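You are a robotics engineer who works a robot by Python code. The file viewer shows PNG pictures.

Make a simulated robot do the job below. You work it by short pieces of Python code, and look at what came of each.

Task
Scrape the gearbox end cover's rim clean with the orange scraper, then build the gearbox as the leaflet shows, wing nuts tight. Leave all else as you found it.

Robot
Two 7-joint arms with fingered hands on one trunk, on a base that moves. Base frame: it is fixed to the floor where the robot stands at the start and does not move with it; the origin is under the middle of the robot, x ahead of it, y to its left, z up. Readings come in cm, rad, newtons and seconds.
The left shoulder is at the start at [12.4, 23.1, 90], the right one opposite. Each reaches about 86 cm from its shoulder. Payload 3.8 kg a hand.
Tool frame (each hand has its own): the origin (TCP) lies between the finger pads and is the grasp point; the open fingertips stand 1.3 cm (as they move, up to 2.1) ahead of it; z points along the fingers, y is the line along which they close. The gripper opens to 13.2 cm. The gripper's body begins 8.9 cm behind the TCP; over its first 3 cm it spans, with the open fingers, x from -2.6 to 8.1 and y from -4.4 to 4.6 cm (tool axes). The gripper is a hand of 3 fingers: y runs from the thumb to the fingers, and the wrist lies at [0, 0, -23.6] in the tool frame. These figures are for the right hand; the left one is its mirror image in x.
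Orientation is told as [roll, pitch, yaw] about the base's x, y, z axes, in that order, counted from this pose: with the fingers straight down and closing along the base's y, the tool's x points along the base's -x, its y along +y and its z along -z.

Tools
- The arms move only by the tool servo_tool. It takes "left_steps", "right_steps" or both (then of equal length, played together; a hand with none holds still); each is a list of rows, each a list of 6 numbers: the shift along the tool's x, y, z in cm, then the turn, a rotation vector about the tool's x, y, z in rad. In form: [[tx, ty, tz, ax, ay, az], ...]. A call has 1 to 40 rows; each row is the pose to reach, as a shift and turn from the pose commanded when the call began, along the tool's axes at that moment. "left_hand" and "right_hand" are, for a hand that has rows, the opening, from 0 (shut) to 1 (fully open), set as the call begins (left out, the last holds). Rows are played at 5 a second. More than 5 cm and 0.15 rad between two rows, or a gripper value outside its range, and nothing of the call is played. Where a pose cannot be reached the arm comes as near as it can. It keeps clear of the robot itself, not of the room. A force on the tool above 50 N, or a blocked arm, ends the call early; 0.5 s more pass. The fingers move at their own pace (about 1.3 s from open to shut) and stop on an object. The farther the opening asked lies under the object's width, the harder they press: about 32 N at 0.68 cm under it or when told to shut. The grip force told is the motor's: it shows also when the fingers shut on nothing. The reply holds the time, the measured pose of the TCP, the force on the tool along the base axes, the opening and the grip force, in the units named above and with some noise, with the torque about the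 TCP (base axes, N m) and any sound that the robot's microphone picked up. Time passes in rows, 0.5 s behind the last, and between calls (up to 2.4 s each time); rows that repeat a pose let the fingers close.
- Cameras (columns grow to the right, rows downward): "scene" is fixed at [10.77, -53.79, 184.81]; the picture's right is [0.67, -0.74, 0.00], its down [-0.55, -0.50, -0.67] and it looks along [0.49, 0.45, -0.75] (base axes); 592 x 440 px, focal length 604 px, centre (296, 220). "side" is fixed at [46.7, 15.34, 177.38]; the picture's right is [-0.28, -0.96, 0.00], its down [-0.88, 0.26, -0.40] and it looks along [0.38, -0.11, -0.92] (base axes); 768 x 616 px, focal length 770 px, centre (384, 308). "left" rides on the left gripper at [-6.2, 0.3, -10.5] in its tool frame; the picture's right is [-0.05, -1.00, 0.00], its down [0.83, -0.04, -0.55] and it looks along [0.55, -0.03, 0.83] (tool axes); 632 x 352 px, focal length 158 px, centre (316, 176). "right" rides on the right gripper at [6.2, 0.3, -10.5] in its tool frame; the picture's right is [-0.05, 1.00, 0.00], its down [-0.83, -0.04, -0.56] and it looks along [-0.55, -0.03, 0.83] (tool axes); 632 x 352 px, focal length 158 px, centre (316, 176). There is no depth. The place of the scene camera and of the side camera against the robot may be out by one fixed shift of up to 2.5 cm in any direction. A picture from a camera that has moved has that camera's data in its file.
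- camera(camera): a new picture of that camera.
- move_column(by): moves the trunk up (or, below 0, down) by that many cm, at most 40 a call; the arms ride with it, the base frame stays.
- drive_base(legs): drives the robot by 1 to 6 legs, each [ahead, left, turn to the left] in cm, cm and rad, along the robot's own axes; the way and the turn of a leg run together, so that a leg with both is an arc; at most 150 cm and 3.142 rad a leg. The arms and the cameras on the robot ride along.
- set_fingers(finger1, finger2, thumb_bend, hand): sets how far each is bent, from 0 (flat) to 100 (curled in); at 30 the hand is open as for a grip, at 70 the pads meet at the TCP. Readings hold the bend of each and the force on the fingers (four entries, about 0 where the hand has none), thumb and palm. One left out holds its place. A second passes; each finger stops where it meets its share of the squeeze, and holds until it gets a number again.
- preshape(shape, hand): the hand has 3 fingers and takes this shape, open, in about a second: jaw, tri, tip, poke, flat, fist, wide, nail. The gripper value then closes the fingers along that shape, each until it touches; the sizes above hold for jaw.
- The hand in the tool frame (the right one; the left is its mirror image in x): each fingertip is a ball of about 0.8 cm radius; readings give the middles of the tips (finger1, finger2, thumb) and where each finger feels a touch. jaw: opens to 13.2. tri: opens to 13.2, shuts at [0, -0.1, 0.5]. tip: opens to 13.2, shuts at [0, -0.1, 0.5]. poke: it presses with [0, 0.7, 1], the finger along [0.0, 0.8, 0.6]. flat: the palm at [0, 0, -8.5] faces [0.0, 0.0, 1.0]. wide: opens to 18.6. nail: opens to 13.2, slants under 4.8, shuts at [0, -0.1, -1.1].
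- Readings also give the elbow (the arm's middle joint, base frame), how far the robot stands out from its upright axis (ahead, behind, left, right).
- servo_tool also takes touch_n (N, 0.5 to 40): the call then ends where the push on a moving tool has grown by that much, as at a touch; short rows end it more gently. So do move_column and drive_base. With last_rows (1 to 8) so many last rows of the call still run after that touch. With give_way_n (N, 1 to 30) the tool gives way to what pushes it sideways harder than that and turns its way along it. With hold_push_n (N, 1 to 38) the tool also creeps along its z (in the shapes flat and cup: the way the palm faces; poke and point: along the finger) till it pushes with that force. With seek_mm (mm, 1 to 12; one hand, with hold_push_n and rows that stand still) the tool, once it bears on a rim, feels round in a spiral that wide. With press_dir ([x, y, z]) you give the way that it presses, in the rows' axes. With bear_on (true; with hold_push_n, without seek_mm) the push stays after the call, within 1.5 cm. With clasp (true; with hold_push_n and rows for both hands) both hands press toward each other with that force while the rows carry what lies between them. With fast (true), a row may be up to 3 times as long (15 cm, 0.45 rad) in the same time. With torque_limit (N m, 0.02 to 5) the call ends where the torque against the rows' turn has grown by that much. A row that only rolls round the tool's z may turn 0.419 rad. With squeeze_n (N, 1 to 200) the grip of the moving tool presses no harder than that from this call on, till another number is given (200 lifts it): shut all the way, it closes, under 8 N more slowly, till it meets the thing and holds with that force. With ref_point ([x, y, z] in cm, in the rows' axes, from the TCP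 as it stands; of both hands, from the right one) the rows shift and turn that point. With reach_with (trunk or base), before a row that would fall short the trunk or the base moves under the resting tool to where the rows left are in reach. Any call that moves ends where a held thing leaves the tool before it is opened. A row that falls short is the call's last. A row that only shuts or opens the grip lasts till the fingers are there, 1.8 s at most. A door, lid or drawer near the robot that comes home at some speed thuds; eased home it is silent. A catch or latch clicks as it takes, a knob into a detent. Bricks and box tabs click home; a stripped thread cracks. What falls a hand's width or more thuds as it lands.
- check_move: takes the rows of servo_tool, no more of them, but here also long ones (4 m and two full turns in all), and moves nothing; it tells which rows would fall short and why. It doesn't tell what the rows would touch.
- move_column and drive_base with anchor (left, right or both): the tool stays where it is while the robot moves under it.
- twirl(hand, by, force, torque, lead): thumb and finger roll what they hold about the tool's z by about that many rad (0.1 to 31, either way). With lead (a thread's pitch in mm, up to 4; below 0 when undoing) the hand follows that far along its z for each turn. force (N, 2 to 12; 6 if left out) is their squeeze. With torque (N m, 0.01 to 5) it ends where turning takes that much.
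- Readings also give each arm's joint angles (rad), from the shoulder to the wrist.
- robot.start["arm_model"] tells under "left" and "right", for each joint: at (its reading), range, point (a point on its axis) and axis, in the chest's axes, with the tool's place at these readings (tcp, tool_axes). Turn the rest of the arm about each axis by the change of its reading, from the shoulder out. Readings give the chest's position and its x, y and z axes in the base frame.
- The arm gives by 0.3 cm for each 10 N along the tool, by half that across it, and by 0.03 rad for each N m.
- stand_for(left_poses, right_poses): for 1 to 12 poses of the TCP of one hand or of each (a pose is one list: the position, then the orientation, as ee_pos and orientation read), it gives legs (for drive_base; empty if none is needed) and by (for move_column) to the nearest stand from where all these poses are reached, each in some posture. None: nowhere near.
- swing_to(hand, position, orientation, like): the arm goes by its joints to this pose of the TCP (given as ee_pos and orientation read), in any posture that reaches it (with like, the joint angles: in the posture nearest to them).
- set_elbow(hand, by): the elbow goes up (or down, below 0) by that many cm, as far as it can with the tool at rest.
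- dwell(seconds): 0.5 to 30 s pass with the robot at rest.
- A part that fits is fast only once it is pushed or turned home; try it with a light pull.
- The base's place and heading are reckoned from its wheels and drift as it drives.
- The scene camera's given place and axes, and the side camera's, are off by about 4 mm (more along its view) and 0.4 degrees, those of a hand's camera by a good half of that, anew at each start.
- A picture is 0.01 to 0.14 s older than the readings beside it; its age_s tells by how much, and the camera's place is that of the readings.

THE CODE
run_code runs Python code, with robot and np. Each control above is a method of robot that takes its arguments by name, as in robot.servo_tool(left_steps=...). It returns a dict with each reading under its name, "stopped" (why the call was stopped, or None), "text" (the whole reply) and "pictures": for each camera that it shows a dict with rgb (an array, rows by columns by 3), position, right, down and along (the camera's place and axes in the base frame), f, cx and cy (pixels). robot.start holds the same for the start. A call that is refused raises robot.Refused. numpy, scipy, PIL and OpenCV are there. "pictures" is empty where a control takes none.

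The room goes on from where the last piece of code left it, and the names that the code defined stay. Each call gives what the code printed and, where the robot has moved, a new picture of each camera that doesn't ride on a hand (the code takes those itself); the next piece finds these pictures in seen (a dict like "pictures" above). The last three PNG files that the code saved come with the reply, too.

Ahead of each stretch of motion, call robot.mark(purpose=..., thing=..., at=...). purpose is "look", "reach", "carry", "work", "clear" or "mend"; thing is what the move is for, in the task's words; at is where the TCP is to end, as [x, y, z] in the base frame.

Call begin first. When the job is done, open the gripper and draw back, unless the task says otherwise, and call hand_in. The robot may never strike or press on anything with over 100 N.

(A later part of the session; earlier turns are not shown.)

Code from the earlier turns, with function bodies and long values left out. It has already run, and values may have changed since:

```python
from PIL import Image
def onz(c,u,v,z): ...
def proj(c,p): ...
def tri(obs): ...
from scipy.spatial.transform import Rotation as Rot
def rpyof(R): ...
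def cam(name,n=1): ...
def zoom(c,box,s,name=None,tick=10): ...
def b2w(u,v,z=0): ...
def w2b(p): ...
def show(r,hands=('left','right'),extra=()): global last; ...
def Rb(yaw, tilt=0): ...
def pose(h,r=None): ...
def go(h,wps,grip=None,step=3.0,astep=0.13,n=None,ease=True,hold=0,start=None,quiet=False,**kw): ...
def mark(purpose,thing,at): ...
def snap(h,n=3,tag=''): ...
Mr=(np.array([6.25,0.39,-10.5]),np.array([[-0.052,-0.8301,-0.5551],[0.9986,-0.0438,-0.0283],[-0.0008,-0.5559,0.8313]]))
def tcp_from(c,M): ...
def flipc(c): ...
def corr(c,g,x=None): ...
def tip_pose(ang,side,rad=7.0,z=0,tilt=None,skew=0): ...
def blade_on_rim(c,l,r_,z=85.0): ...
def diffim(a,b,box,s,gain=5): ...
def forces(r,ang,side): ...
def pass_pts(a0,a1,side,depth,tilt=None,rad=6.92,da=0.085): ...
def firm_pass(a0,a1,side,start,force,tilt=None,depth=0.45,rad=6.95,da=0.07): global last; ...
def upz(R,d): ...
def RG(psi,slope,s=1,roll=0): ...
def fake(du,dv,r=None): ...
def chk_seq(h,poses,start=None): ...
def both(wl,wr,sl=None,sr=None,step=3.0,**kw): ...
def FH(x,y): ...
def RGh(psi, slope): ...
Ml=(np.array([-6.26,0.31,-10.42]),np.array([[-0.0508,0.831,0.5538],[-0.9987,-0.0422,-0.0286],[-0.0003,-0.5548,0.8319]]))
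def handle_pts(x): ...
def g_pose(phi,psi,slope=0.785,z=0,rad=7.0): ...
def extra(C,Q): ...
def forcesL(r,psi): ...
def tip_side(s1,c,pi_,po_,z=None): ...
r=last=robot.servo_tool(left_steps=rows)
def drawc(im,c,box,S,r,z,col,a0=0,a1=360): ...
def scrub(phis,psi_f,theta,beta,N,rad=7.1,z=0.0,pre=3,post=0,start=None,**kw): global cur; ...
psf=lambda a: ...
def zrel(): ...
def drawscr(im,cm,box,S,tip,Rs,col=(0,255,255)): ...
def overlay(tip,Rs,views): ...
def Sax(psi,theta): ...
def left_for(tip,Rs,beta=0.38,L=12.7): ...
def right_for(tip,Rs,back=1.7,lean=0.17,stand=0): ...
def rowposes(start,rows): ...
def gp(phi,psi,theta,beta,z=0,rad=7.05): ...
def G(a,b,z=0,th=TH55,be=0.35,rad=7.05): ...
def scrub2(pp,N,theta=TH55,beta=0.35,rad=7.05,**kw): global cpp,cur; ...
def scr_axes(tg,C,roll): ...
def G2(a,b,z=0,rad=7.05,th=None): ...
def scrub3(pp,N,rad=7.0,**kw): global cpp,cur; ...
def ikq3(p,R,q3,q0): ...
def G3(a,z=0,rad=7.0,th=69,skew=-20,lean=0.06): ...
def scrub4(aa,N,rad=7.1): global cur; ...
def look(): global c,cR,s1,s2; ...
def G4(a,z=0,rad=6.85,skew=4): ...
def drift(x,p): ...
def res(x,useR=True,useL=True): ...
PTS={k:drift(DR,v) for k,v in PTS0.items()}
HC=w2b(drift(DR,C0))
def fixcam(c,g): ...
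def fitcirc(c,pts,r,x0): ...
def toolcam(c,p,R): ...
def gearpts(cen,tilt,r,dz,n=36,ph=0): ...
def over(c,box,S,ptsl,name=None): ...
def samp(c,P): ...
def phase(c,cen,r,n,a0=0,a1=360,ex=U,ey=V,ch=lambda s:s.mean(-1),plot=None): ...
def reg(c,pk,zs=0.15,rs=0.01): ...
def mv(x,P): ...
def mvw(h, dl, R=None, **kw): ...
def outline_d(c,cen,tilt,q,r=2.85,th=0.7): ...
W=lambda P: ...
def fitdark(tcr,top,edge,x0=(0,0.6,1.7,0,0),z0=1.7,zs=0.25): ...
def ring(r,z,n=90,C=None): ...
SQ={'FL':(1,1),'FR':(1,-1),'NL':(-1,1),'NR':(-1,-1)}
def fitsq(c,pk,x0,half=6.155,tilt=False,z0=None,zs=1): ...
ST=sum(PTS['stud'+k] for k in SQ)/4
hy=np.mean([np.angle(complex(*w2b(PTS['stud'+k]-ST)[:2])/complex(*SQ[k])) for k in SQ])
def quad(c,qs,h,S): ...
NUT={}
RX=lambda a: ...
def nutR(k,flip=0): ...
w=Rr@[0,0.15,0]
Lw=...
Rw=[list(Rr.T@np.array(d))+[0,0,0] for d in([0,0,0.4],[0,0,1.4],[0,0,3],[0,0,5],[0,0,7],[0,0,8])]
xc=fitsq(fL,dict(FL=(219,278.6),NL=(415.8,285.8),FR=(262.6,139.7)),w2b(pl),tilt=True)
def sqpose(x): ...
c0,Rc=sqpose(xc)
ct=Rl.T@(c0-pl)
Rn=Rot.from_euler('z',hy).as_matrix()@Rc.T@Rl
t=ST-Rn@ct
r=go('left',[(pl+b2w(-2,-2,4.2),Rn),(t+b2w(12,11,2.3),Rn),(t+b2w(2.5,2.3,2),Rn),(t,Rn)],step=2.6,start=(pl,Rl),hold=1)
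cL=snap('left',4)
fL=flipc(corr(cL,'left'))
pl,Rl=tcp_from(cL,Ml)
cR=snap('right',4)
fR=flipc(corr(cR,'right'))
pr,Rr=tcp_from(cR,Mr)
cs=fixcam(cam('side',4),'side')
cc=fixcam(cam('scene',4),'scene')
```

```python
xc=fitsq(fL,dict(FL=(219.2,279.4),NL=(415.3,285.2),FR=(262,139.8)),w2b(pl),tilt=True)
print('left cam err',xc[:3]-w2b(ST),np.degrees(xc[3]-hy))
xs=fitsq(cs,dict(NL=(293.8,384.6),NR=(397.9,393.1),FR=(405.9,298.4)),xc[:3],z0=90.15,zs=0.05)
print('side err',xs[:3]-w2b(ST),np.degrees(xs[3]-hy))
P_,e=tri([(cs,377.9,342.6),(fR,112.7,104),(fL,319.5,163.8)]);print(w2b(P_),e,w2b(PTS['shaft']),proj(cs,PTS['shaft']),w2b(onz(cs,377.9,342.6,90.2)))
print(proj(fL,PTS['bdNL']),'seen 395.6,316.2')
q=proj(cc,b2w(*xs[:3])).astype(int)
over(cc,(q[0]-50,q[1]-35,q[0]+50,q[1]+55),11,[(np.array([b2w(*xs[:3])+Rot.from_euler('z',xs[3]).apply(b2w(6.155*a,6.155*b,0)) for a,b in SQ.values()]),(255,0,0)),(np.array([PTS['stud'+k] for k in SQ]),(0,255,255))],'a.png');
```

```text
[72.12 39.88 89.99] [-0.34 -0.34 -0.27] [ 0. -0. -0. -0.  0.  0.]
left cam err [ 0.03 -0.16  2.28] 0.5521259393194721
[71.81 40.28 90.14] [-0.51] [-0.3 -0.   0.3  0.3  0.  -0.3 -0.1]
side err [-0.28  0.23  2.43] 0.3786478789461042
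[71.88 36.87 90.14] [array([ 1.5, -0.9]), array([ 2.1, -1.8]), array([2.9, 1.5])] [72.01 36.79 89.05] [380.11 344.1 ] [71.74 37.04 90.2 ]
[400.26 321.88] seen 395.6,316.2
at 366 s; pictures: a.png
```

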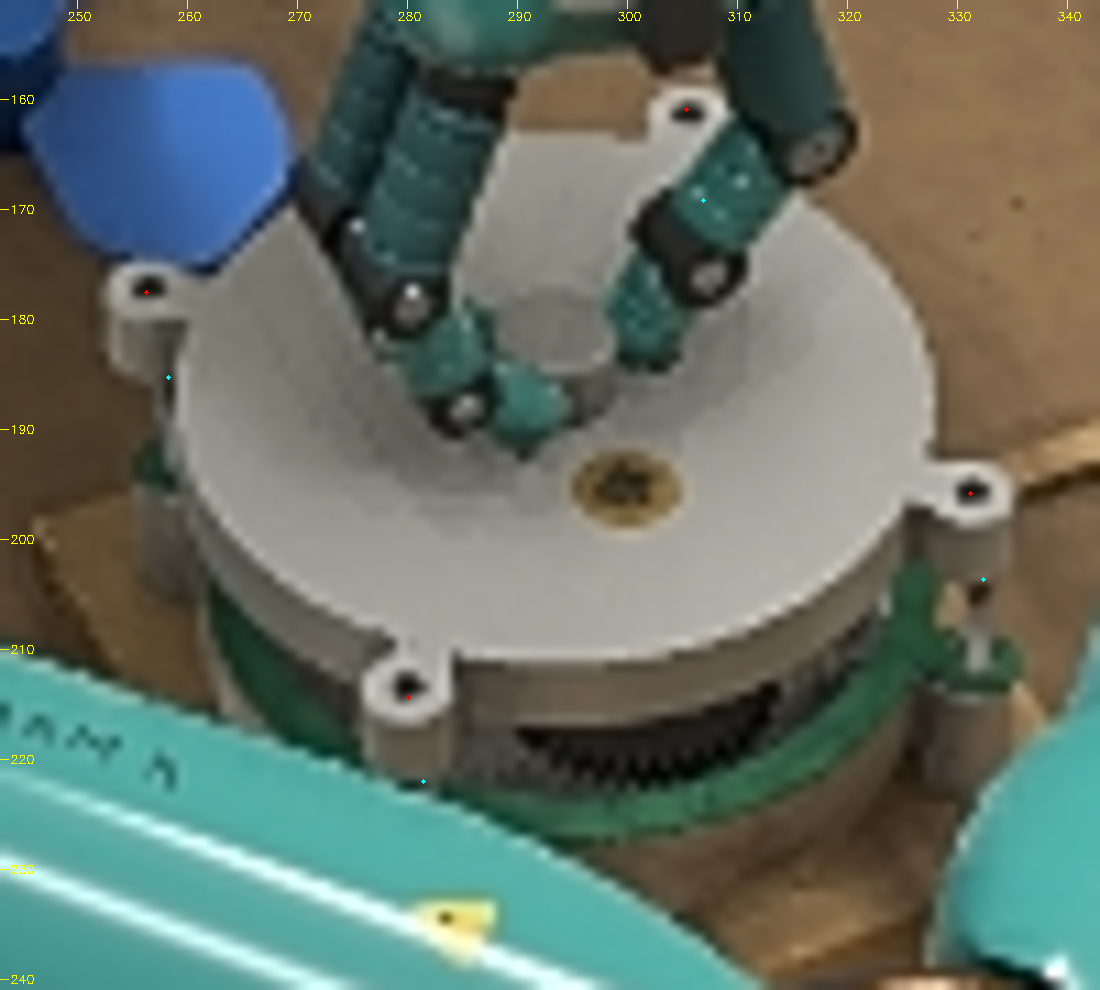

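```python
ex=b2w(0.27,-0.23);a=np.radians(0.4)
mark('work','end cover',pl+ex-[0,0,3.5])
r=mvw('left',[list(ex*0.7)+[a*0.7],list(ex-[0,0,0.1])+[a]]+[list(ex-[0,0,z])+[a] for z in np.arange(0.3,3.95,0.3)],touch_n=4)
cs=fixcam(cam('side',4),'side');cc=fixcam(cam('scene',4),'scene')
cL=snap('left',4);fL=flipc(corr(cL,'left'));pl,Rl=tcp_from(cL,Ml)
zoom(cs,(275,270,435,425),7,'b.png');zoom(cc,(240,150,345,240),10,'a.png');
```

```text
t 368.9 stopped: stopped in row 14 (left hand): the force on the tool changed by as much as was asked; the commanded pose now lies on the row's line, as far along as the tool got
left pos [81.93 10.62 88.94] rpy [0.027 0.016 1.167] F [-0.3, -0.2, 0.6] T [0.07, 0.04, 0.02] open 0.0 grip 30.0 q [ 1.97  0.32 -1.37  1.48 -1.5   1.48  1.53]
  | left_finger forces: [0.0, 0.0, 0.0, 0.0, 0.1, 0.0]
  | left_fingertips: [[-1.21, -0.84, -0.28], [1.19, -0.62, -0.4], [0.02, 1.31, -0.86]]
  | left joints allow a turn about the tool's z of: [4.538, -1.396]
  | stopped in row 14 (left hand): the force on the tool changed by as much as was asked; the commanded pose now lies on the row's line, as far along as the tool got
  bench [72.62 39.4  88.94]
at 375 s; pictures: scene, side, b.png, a.png
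```

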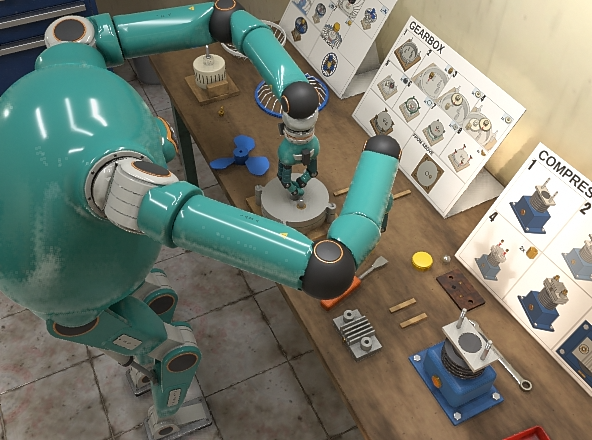

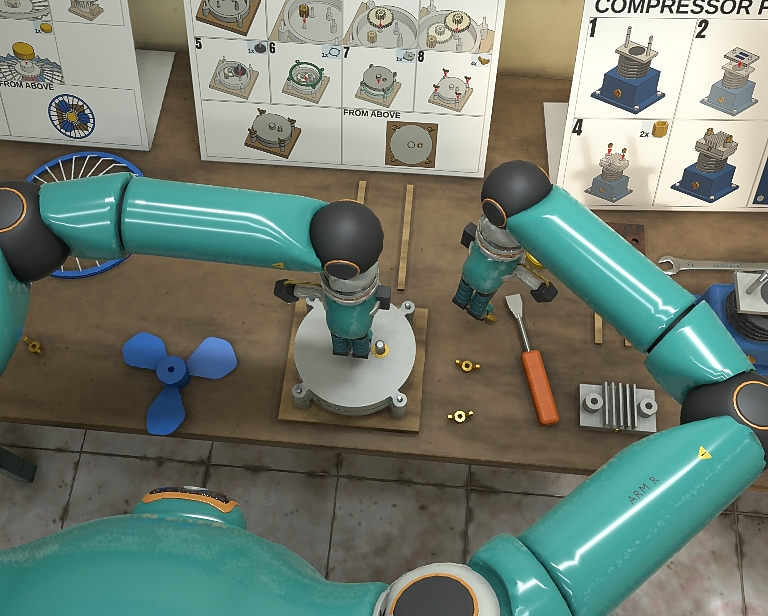

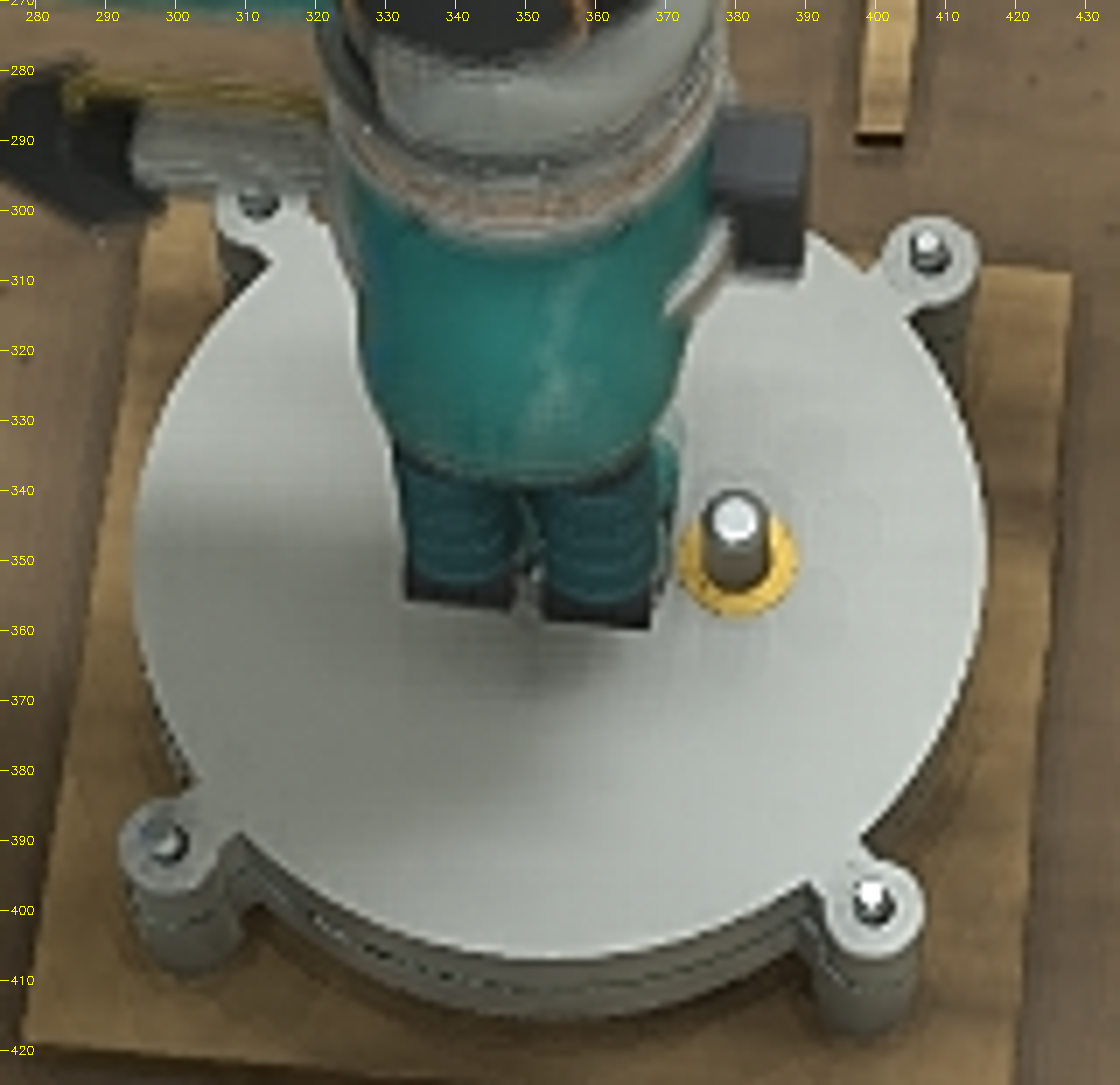

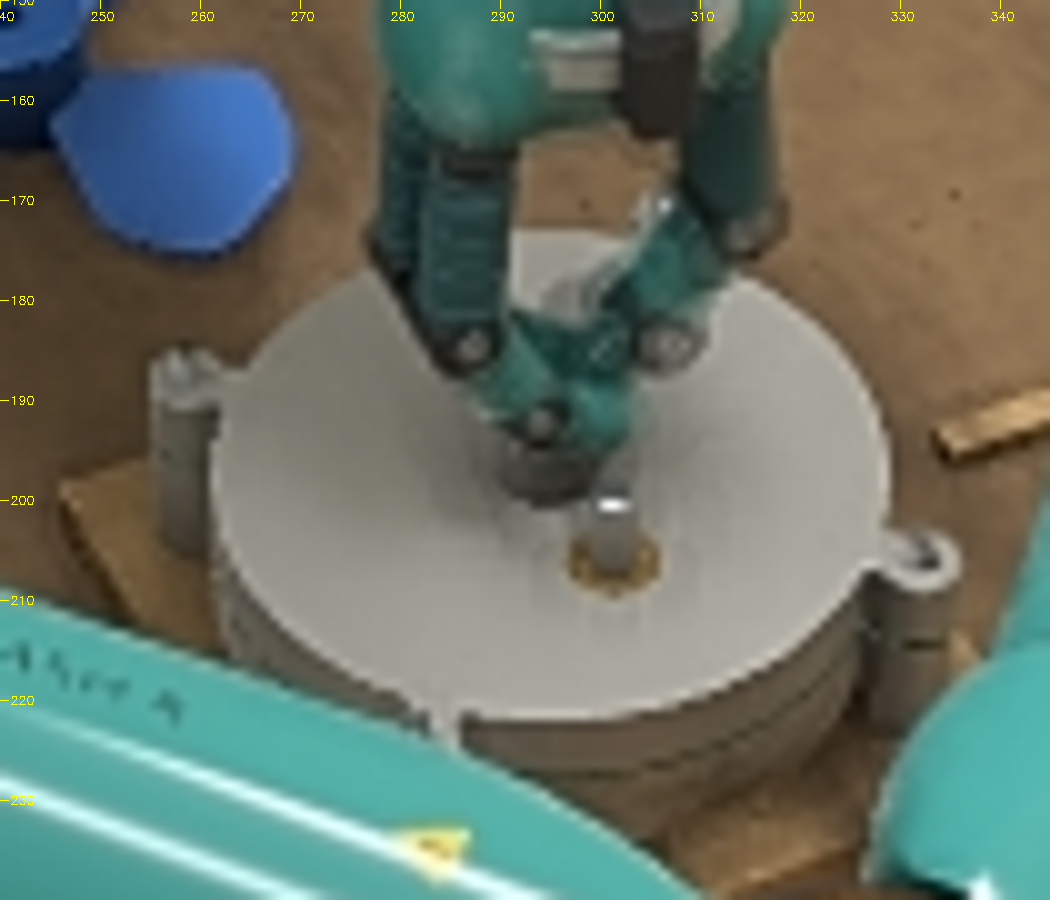

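```python
print(r['text'])
for k,a,b in(('FR',(407.8,306.3),(332,205.5)),('NL',(298.8,390.4),(258.5,187)),('bush',(380.3,350),(301.4,206.2)),('shaft',(380.2,344.3),(301.2,200))):
    P_,e=tri([(cs,*a),(cc,*b)]);print(k,w2b(P_),e)
cR=snap('right',6);fR=flipc(corr(cR,'right'));pr,Rr=tcp_from(cR,Mr)
zoom(fR,(315,190,360,240),18,'a.png');
Image.fromarray(np.hstack([zoom(fR,(230,222,270,275),16),zoom(fR,(138,277,192,330),16)])).save('b.png')
zoom(cs,(470,300,510,335),20,'c.png');
```

```text
time: 368.9
left_ee_pos: [81.93, 10.62, 88.94]
left_orientation: [0.027, 0.016, 1.167]
left_contact_force: [-0.3, -0.2, 0.6]
left_torque: [0.07, 0.04, 0.02]
left_opening: 0.0
left_finger_force: 30.0
left_shape: jaw
left_bend: [79.0, 78.0, 92.0]
left_finger forces: [0.0, 0.0, 0.0, 0.0, 0.1, 0.0]
left_fingertips: [[-1.21, -0.84, -0.28], [1.19, -0.62, -0.4], [0.02, 1.31, -0.86]]
left_joint angles: [1.974, 0.316, -1.374, 1.482, -1.499, 1.477, 1.534]
left_elbow: [90.77, 39.48, 114.86]
right_ee_pos: [83.73, -6.47, 85.63]
right_orientation: [0.074, 0.002, 0.594]
right_contact_force: [0.0, -0.1, -0.1]
right_torque: [-0.01, 0.01, 0.02]
right_opening: 0.01
right_finger_force: 12.6
right_shape: wide
right_bend: [75.0, 75.0, 74.0]
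right_finger forces: [0.0, 0.1, 0.0, 0.0, 0.1, 0.0]
right_fingertips: [[1.23, -0.38, 0.12], [-1.25, -0.4, 0.1], [-0.07, 0.48, -0.2]]
right_joint angles: [1.361, 1.267, -0.983, 1.775, 1.564, -1.555, -1.714]
right_elbow: [56.61, -18.16, 110.34]
left joints allow a turn about the tool's z of: [4.538, -1.396]
trunk travel left (down, up): [-42.3, 5.8]
robot x, y, heading: [48.1, 36.74, -0.36]
stands out: [55.3, 28.0, 30.6, 55.5]
chest position: [50.59, 36.16, 112.62]
chest axes: [[0.8772, -0.3318, -0.347], [0.354, 0.9353, 0.0004], [0.3244, -0.1232, 0.9379]]
stopped in row 14 (left hand): the force on the tool changed by as much as was asked; the commanded pose now lies on the row's line, as far along as the tool got
FR [78.11 33.75 87.27] [array([-0. ,  0.1]), array([ 0., -0.])]
NL [65.95 46.15 87.32] [array([ 0. , -0.1]), array([-0.1,  0. ])]
bush [72.04 36.76 87.05] [array([ 0. , -0.1]), array([-0.1,  0. ])]
shaft [71.98 36.78 89.07] [array([-0.,  0.]), array([-0.,  0.])]
at 380 s; pictures: a.png, b.png, c.png
```

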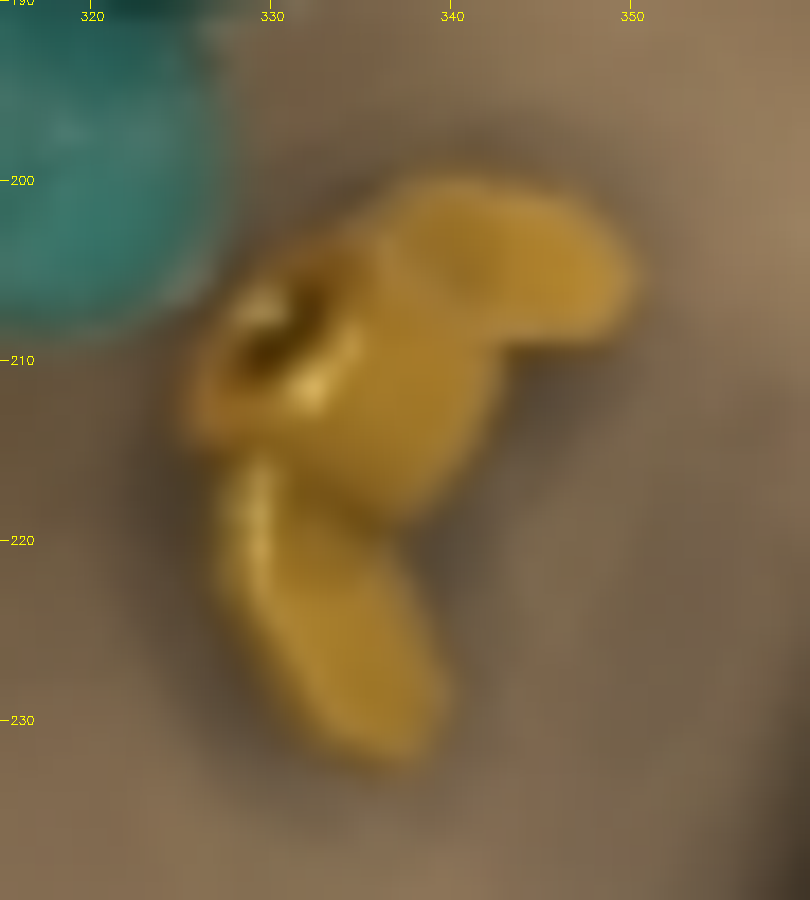

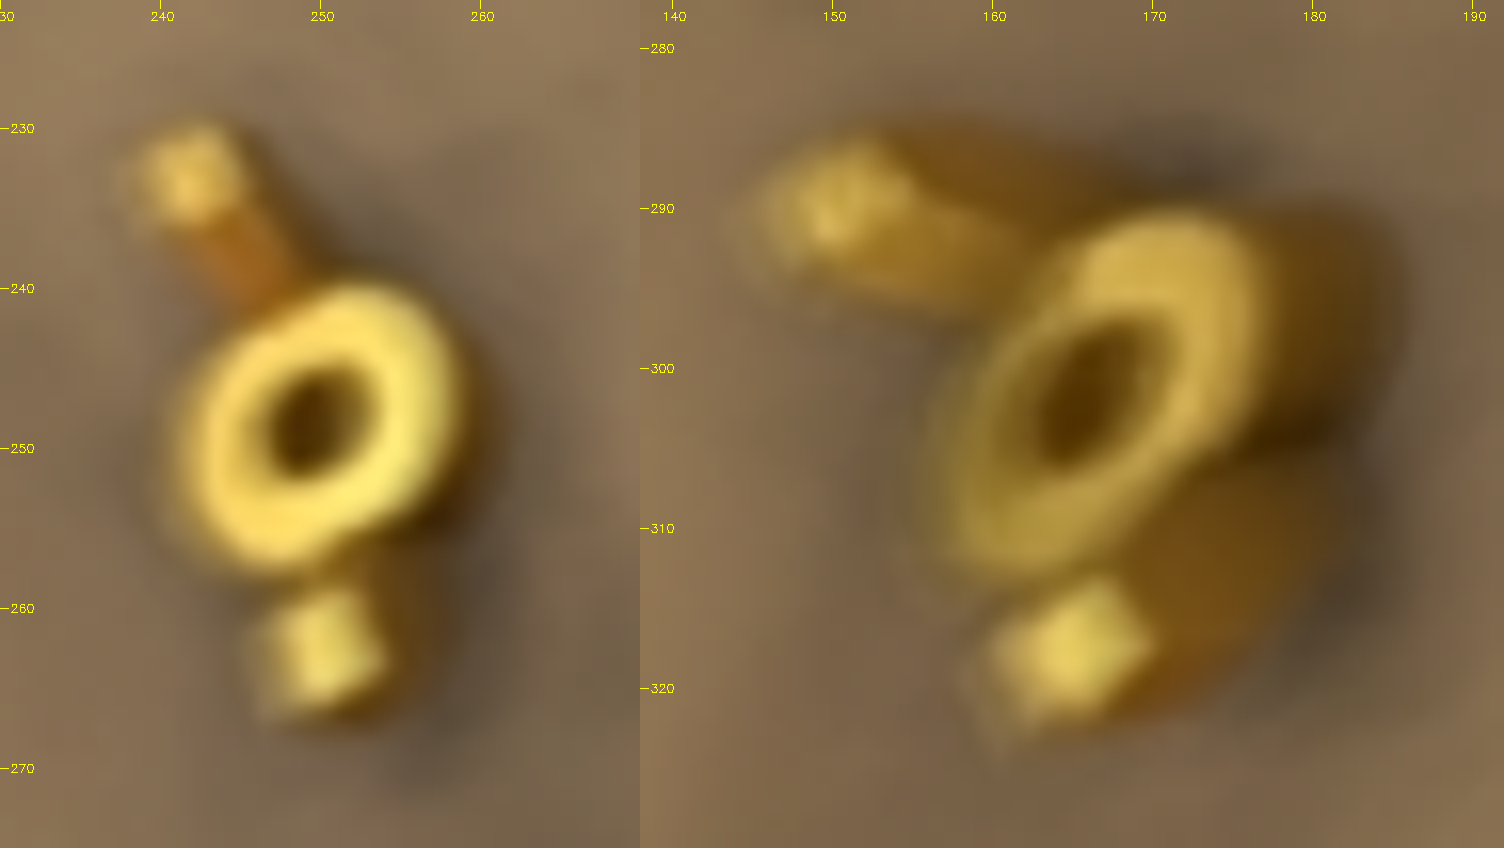

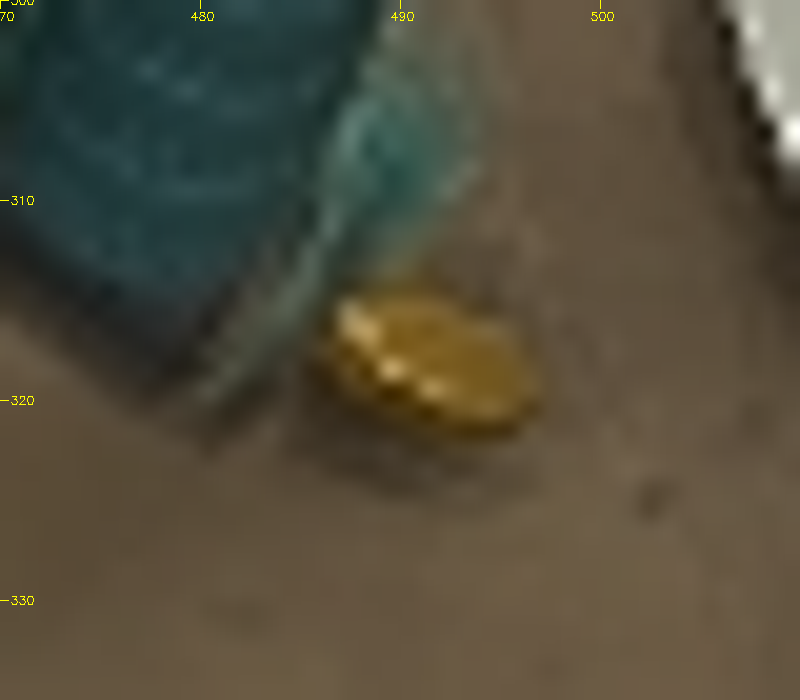

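```python
mark('reach','wing nut',NUT[2][0])
r=robot.preshape(shape='nail',hand='right');show(r,('right',),extra=('right_fingertips','right_bend','right_shape'))
cR=snap('right',2);fR=flipc(corr(cR,'right'));pr,Rr=tcp_from(cR,Mr)
Image.fromarray(fR['rgb']).resize((1264,704),Image.BICUBIC).save('c.png')
```

```text
t 381.2 stopped: None
right pos [83.78 -6.43 85.66] rpy [0.074 0.002 0.594] F [-0.9, 1.3, 0.1] T [-0.01, -0.02, 0.02] open 12.31 grip 0.1 q [ 1.36  1.27 -0.98  1.78  1.56 -1.55 -1.71]
  | right_shape: nail
  | right_bend: [31.0, 33.0, 33.0]
  | right_fingertips: [[1.24, 7.15, 0.65], [-1.26, 6.83, 0.78], [-0.06, -6.87, 0.51]]
at 381 s; pictures: scene, side, c.png
```

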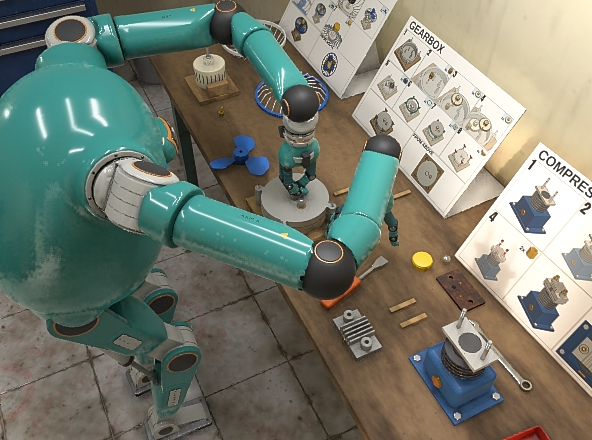

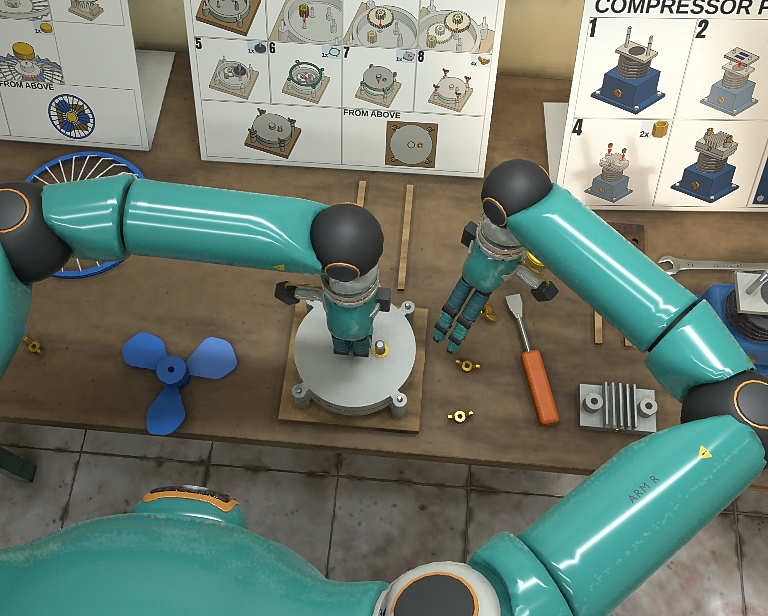

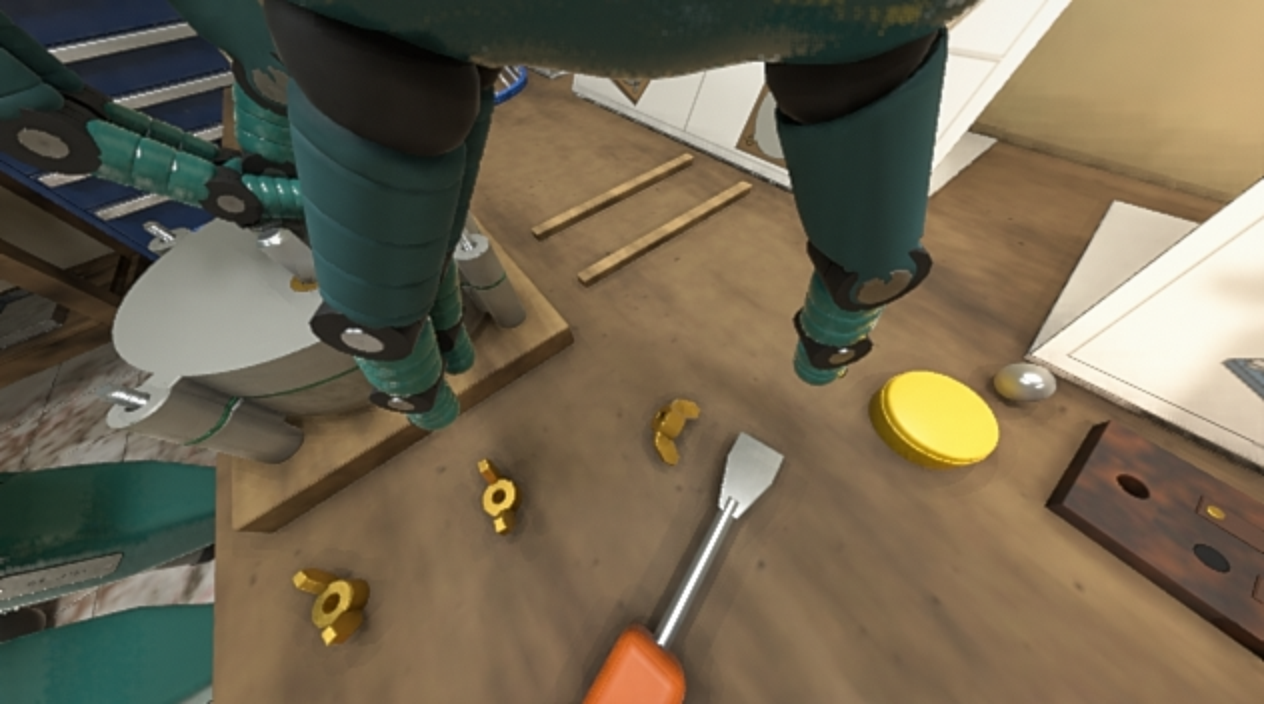

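```python
NUT[4]=(onz(cs,33.9,346.3,81.18),58.0);print(w2b(NUT[4][0]))
a=onz(cs,26.3,338,81.82);b=onz(cs,38.4,350.7,81.82);d=w2b(a-b);print(d,np.linalg.norm(d));NUT[4]=(NUT[4][0],np.degrees(np.arctan2(d[1],d[0])));print(NUT[4][1])
Rn=Rb(np.radians(NUT[2][1]));tr=NUT[2][0]+[0,0,3.2]
R4=Rb(np.radians(NUT[4][1]));tl=NUT[4][0]+[0,0,5]
pl,Rl=pose('left')
print(rpyof(R4),rpyof(Rl))
chk_seq('left',[(pl+[0,0,5],Rl),(tl+[0,0,6],R4),(tl,R4),(tl-[0,0,5],R4)])
```

```text
[71.18 82.46 81.18]
[1.63 2.04 0.  ] 2.6124741784314605
51.40465481751037
[0.   0.   0.53] [0.03 0.01 1.17]
every row is in reach
left fingertips at the last pose, as now bent (base frame): [[97.5, 51.1, 81.5], [95.5, 49.9, 81.4], [95.5, 52.2, 81.8]]
at 381 s; pictures: scene, side
```

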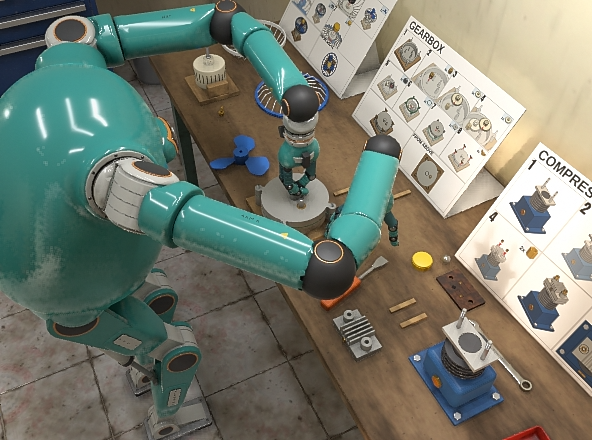

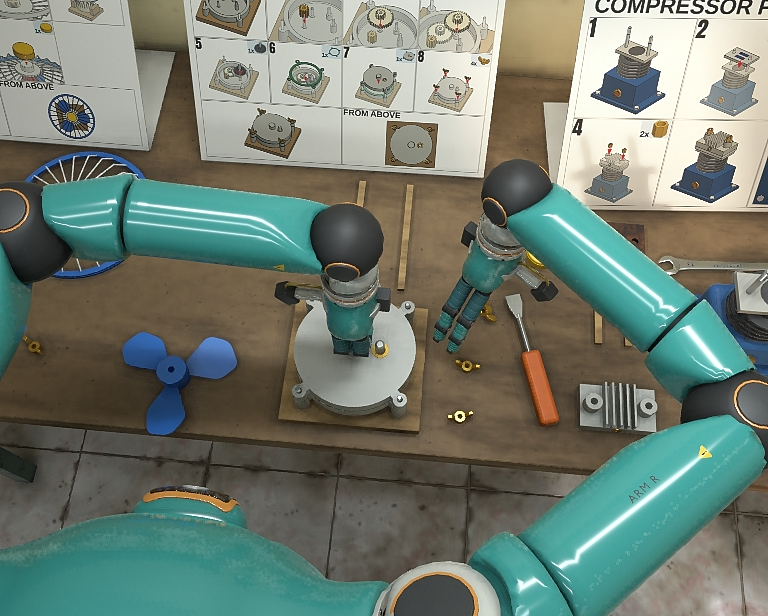

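```python
mark('reach','wing nuts',NUT[2][0])
pr,Rr=pose('right')
rows=both([(pl+[0,0,4],Rl),(b2w(71.5,55,95),Rb(np.radians(75))),(tl+b2w(0,-4,6),R4),(tl+[0,0,2],R4)],[(b2w(78,24,87),Rb(np.radians(62))),(tr+[0,0,2],Rn),(tr,Rn)],step=3.6)
print(len(rows['left_steps']))
r=robot.servo_tool(**rows,left_hand=0.3,right_hand=0.2,squeeze_n=5);show(r,extra=('fingertips','bend'))
cR=snap('right',4);fR=flipc(corr(cR,'right'));pr,Rr=tcp_from(cR,Mr);tcr=toolcam(fR,pr,Rr)
cL=snap('left',4);fL=flipc(corr(cL,'left'));pl,Rl=tcp_from(cL,Ml);tcl=toolcam(fL,pl,Rl)
cs=fixcam(cam('side',4),'side');cc=fixcam(cam('scene',4),'scene')
zoom(fR,(230,120,410,250),7,'a.png');Image.fromarray(fL['rgb']).resize((1264,704),Image.BICUBIC).save('b.png')
Image.fromarray(np.hstack([zoom(cs,(280,285,430,425),5),zoom(cc,(240,160,380,300),5)])).save('c.png')
```

```text
16
t 385.1 stopped: None
left pos [95.93 51.35 88.32] rpy [-0.004 -0.002  0.532] F [-0.2, 0.2, -0.2] T [0.01, -0.03, 0.01] open 4.04 grip 0.2 q [ 1.51  1.61 -1.23  2.21 -1.52  1.36  0.29]
right pos [77.19 -2.58 84.43] rpy [ 0.    -0.004  1.017] F [-0.4, -0.2, -0.2] T [0.0, 0.02, 0.01] open 2.55 grip 0.0 q [ 1.26  1.39 -0.97  2.15  1.47 -1.48 -1.9 ]
  | left_bend: [58.0, 58.0, 58.0]
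  | left_fingertips: [[-1.23, 2.8, 0.58], [1.21, 2.79, 0.51], [0.06, -2.88, 0.39]]
  | right_bend: [67.0, 67.0, 51.0]
  | right_fingertips: [[1.16, 2.19, -1.05], [-1.11, 2.11, -0.98], [-0.02, -2.18, -1.18]]
  | left joints allow a turn about the tool's z of: [3.142, -2.618]
  | right joints allow a turn about the tool's z of: [4.887, -1.047]
at 385 s; pictures: scene, side, a.png, b.png, c.png
```

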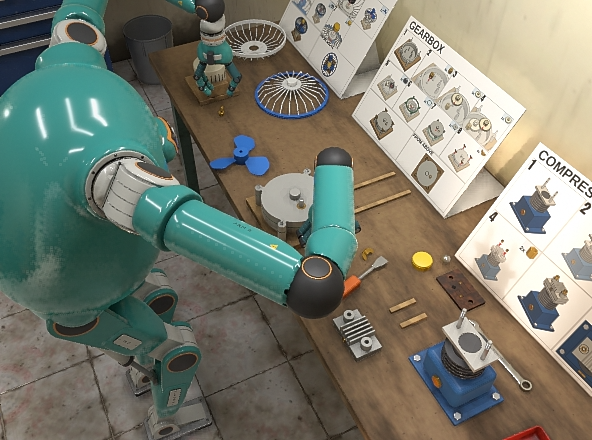

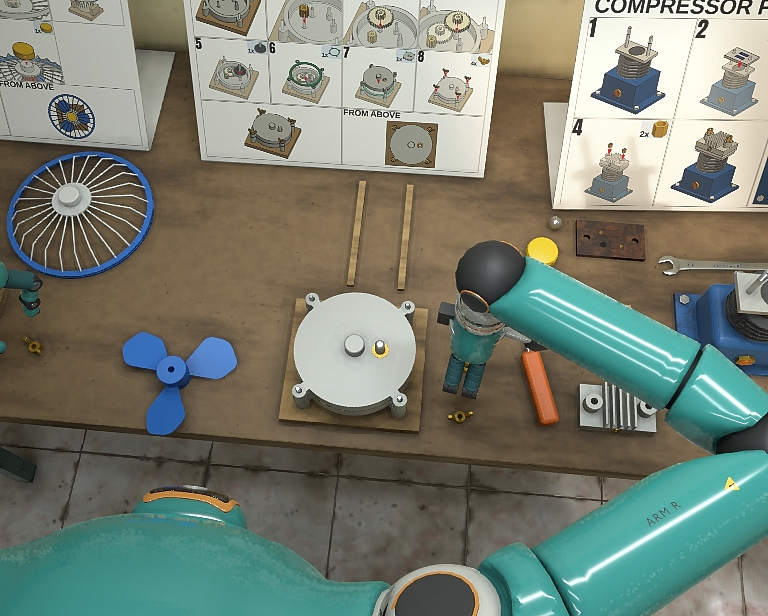

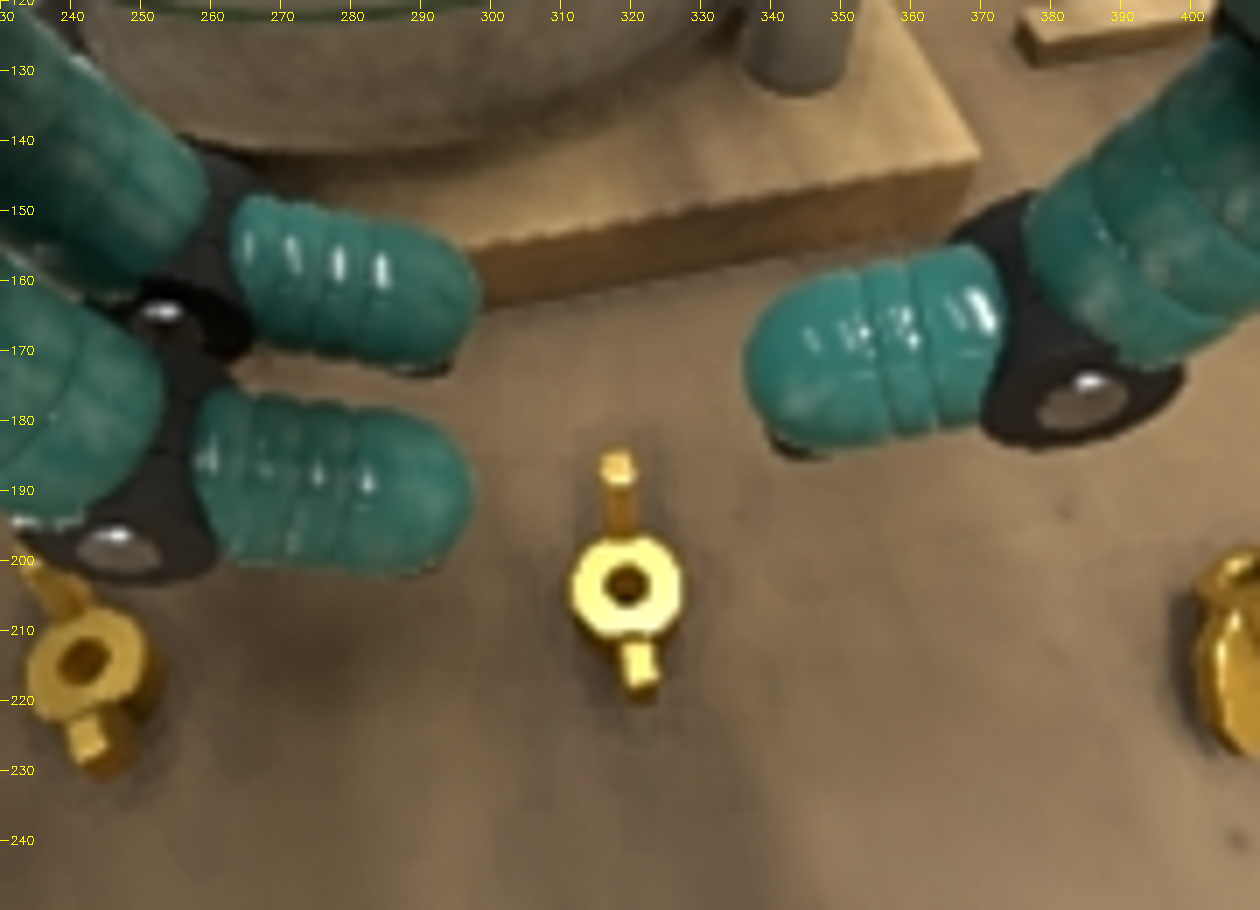

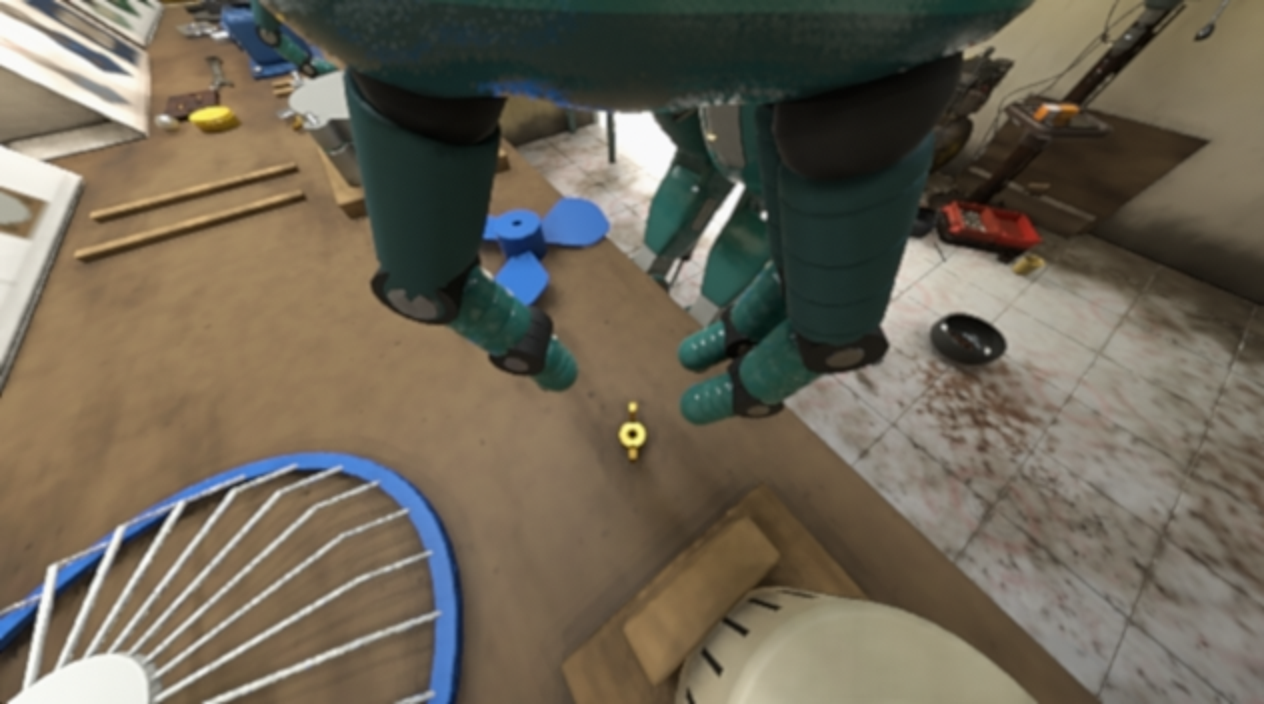

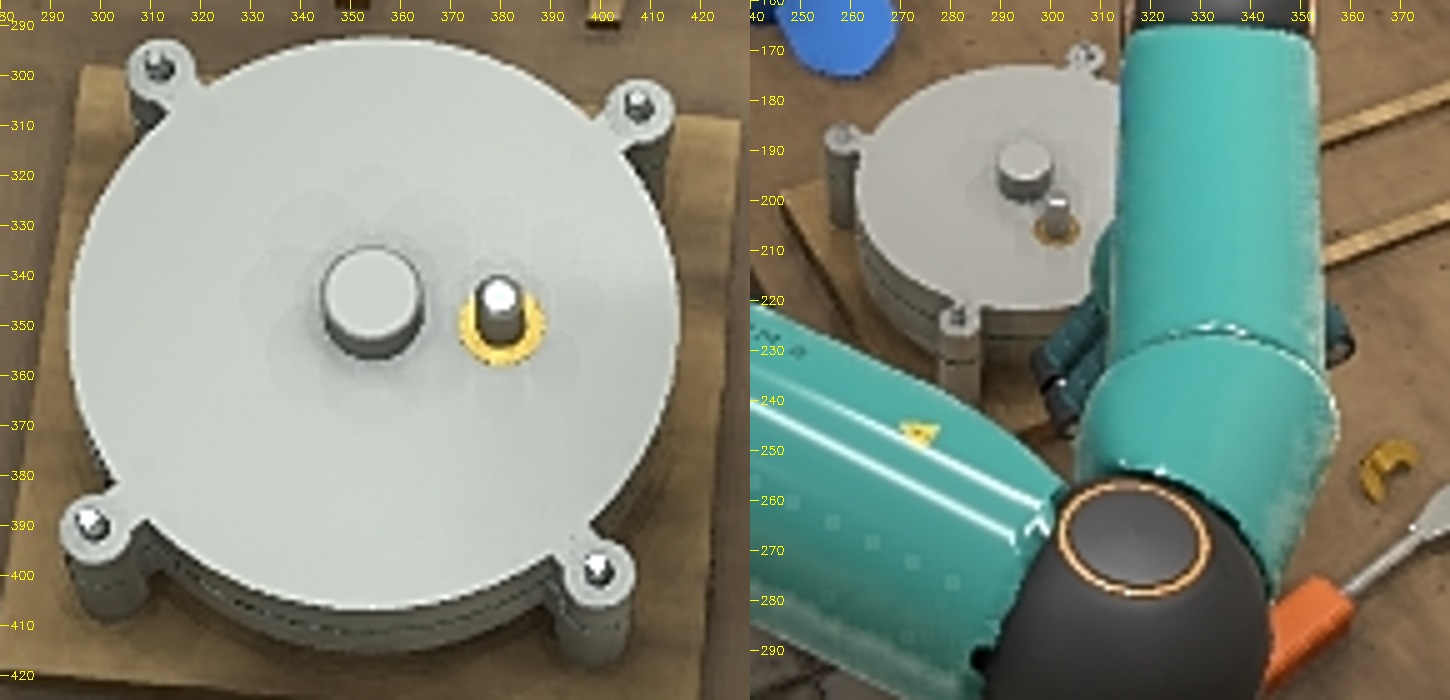

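```python
n0=onz(fR,319.5,203.5,81.18);a=onz(fR,318.2,187,81.85);b=onz(fR,321.5,214.8,81.85);dd=w2b(a-b);wd=np.degrees(np.arctan2(dd[1],dd[0]));print(w2b(n0),w2b(pr),wd)
print([proj(tcr,np.array(x)) for x in last['right_fingertips']])
Rn=Rb(np.radians(wd))@RX(-2.5);NP=np.array([0.13,0.42,-1.25]);t=n0-Rn@NP;print(w2b(t))
r=go('right',[(t+[0,0,2.2],Rn),(t+[0,0,-0.5],Rn)],step=0.45,start=(pr,Rr),touch_n=2,ease=False)
cR=snap('right',4);fR=flipc(corr(cR,'right'));pr,Rr=tcp_from(cR,Mr);tcr=toolcam(fR,pr,Rr)
zoom(fR,(270,135,360,215),11,'a.png');
```

```text
[72.84 24.81 81.18] [72.89 25.37 84.23] 81.50803847596589
[array([287.26, 188.09]), array([289.76, 161.78]), array([350.26, 169.28])]
[73.22 24.89 79.91]
t 388.1 stopped: stopped in row 11 (right hand): the force on the tool changed by as much as was asked; the commanded pose now lies on the row's line, as far along as the tool got
right pos [77.45 -3.02 79.79] rpy [ 0.039 -0.002  1.058] F [-0.1, 0.5, -0.1] T [0.0, 0.02, 0.02] open 2.55 grip 0.1 q [ 1.2   1.33 -1.02  2.06  1.41 -1.43 -1.98]
  | right_bend: [67.0, 67.0, 51.0]
  | right_finger forces: [0.1, 0.0, 0.0, 0.0, 0.5, 0.0]
  | right_fingertips: [[1.16, 2.19, -1.05], [-1.11, 2.11, -0.98], [-0.02, -2.18, -1.18]]
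  | right joints allow a turn about the tool's z of: [5.061, -1.047]
  | stopped in row 11 (right hand): the force on the tool changed by as much as was asked; the commanded pose now lies on the row's line, as far along as the tool got
  bench [73.35 25.06 79.79] rows 11
at 388 s; pictures: scene, side, a.png
```

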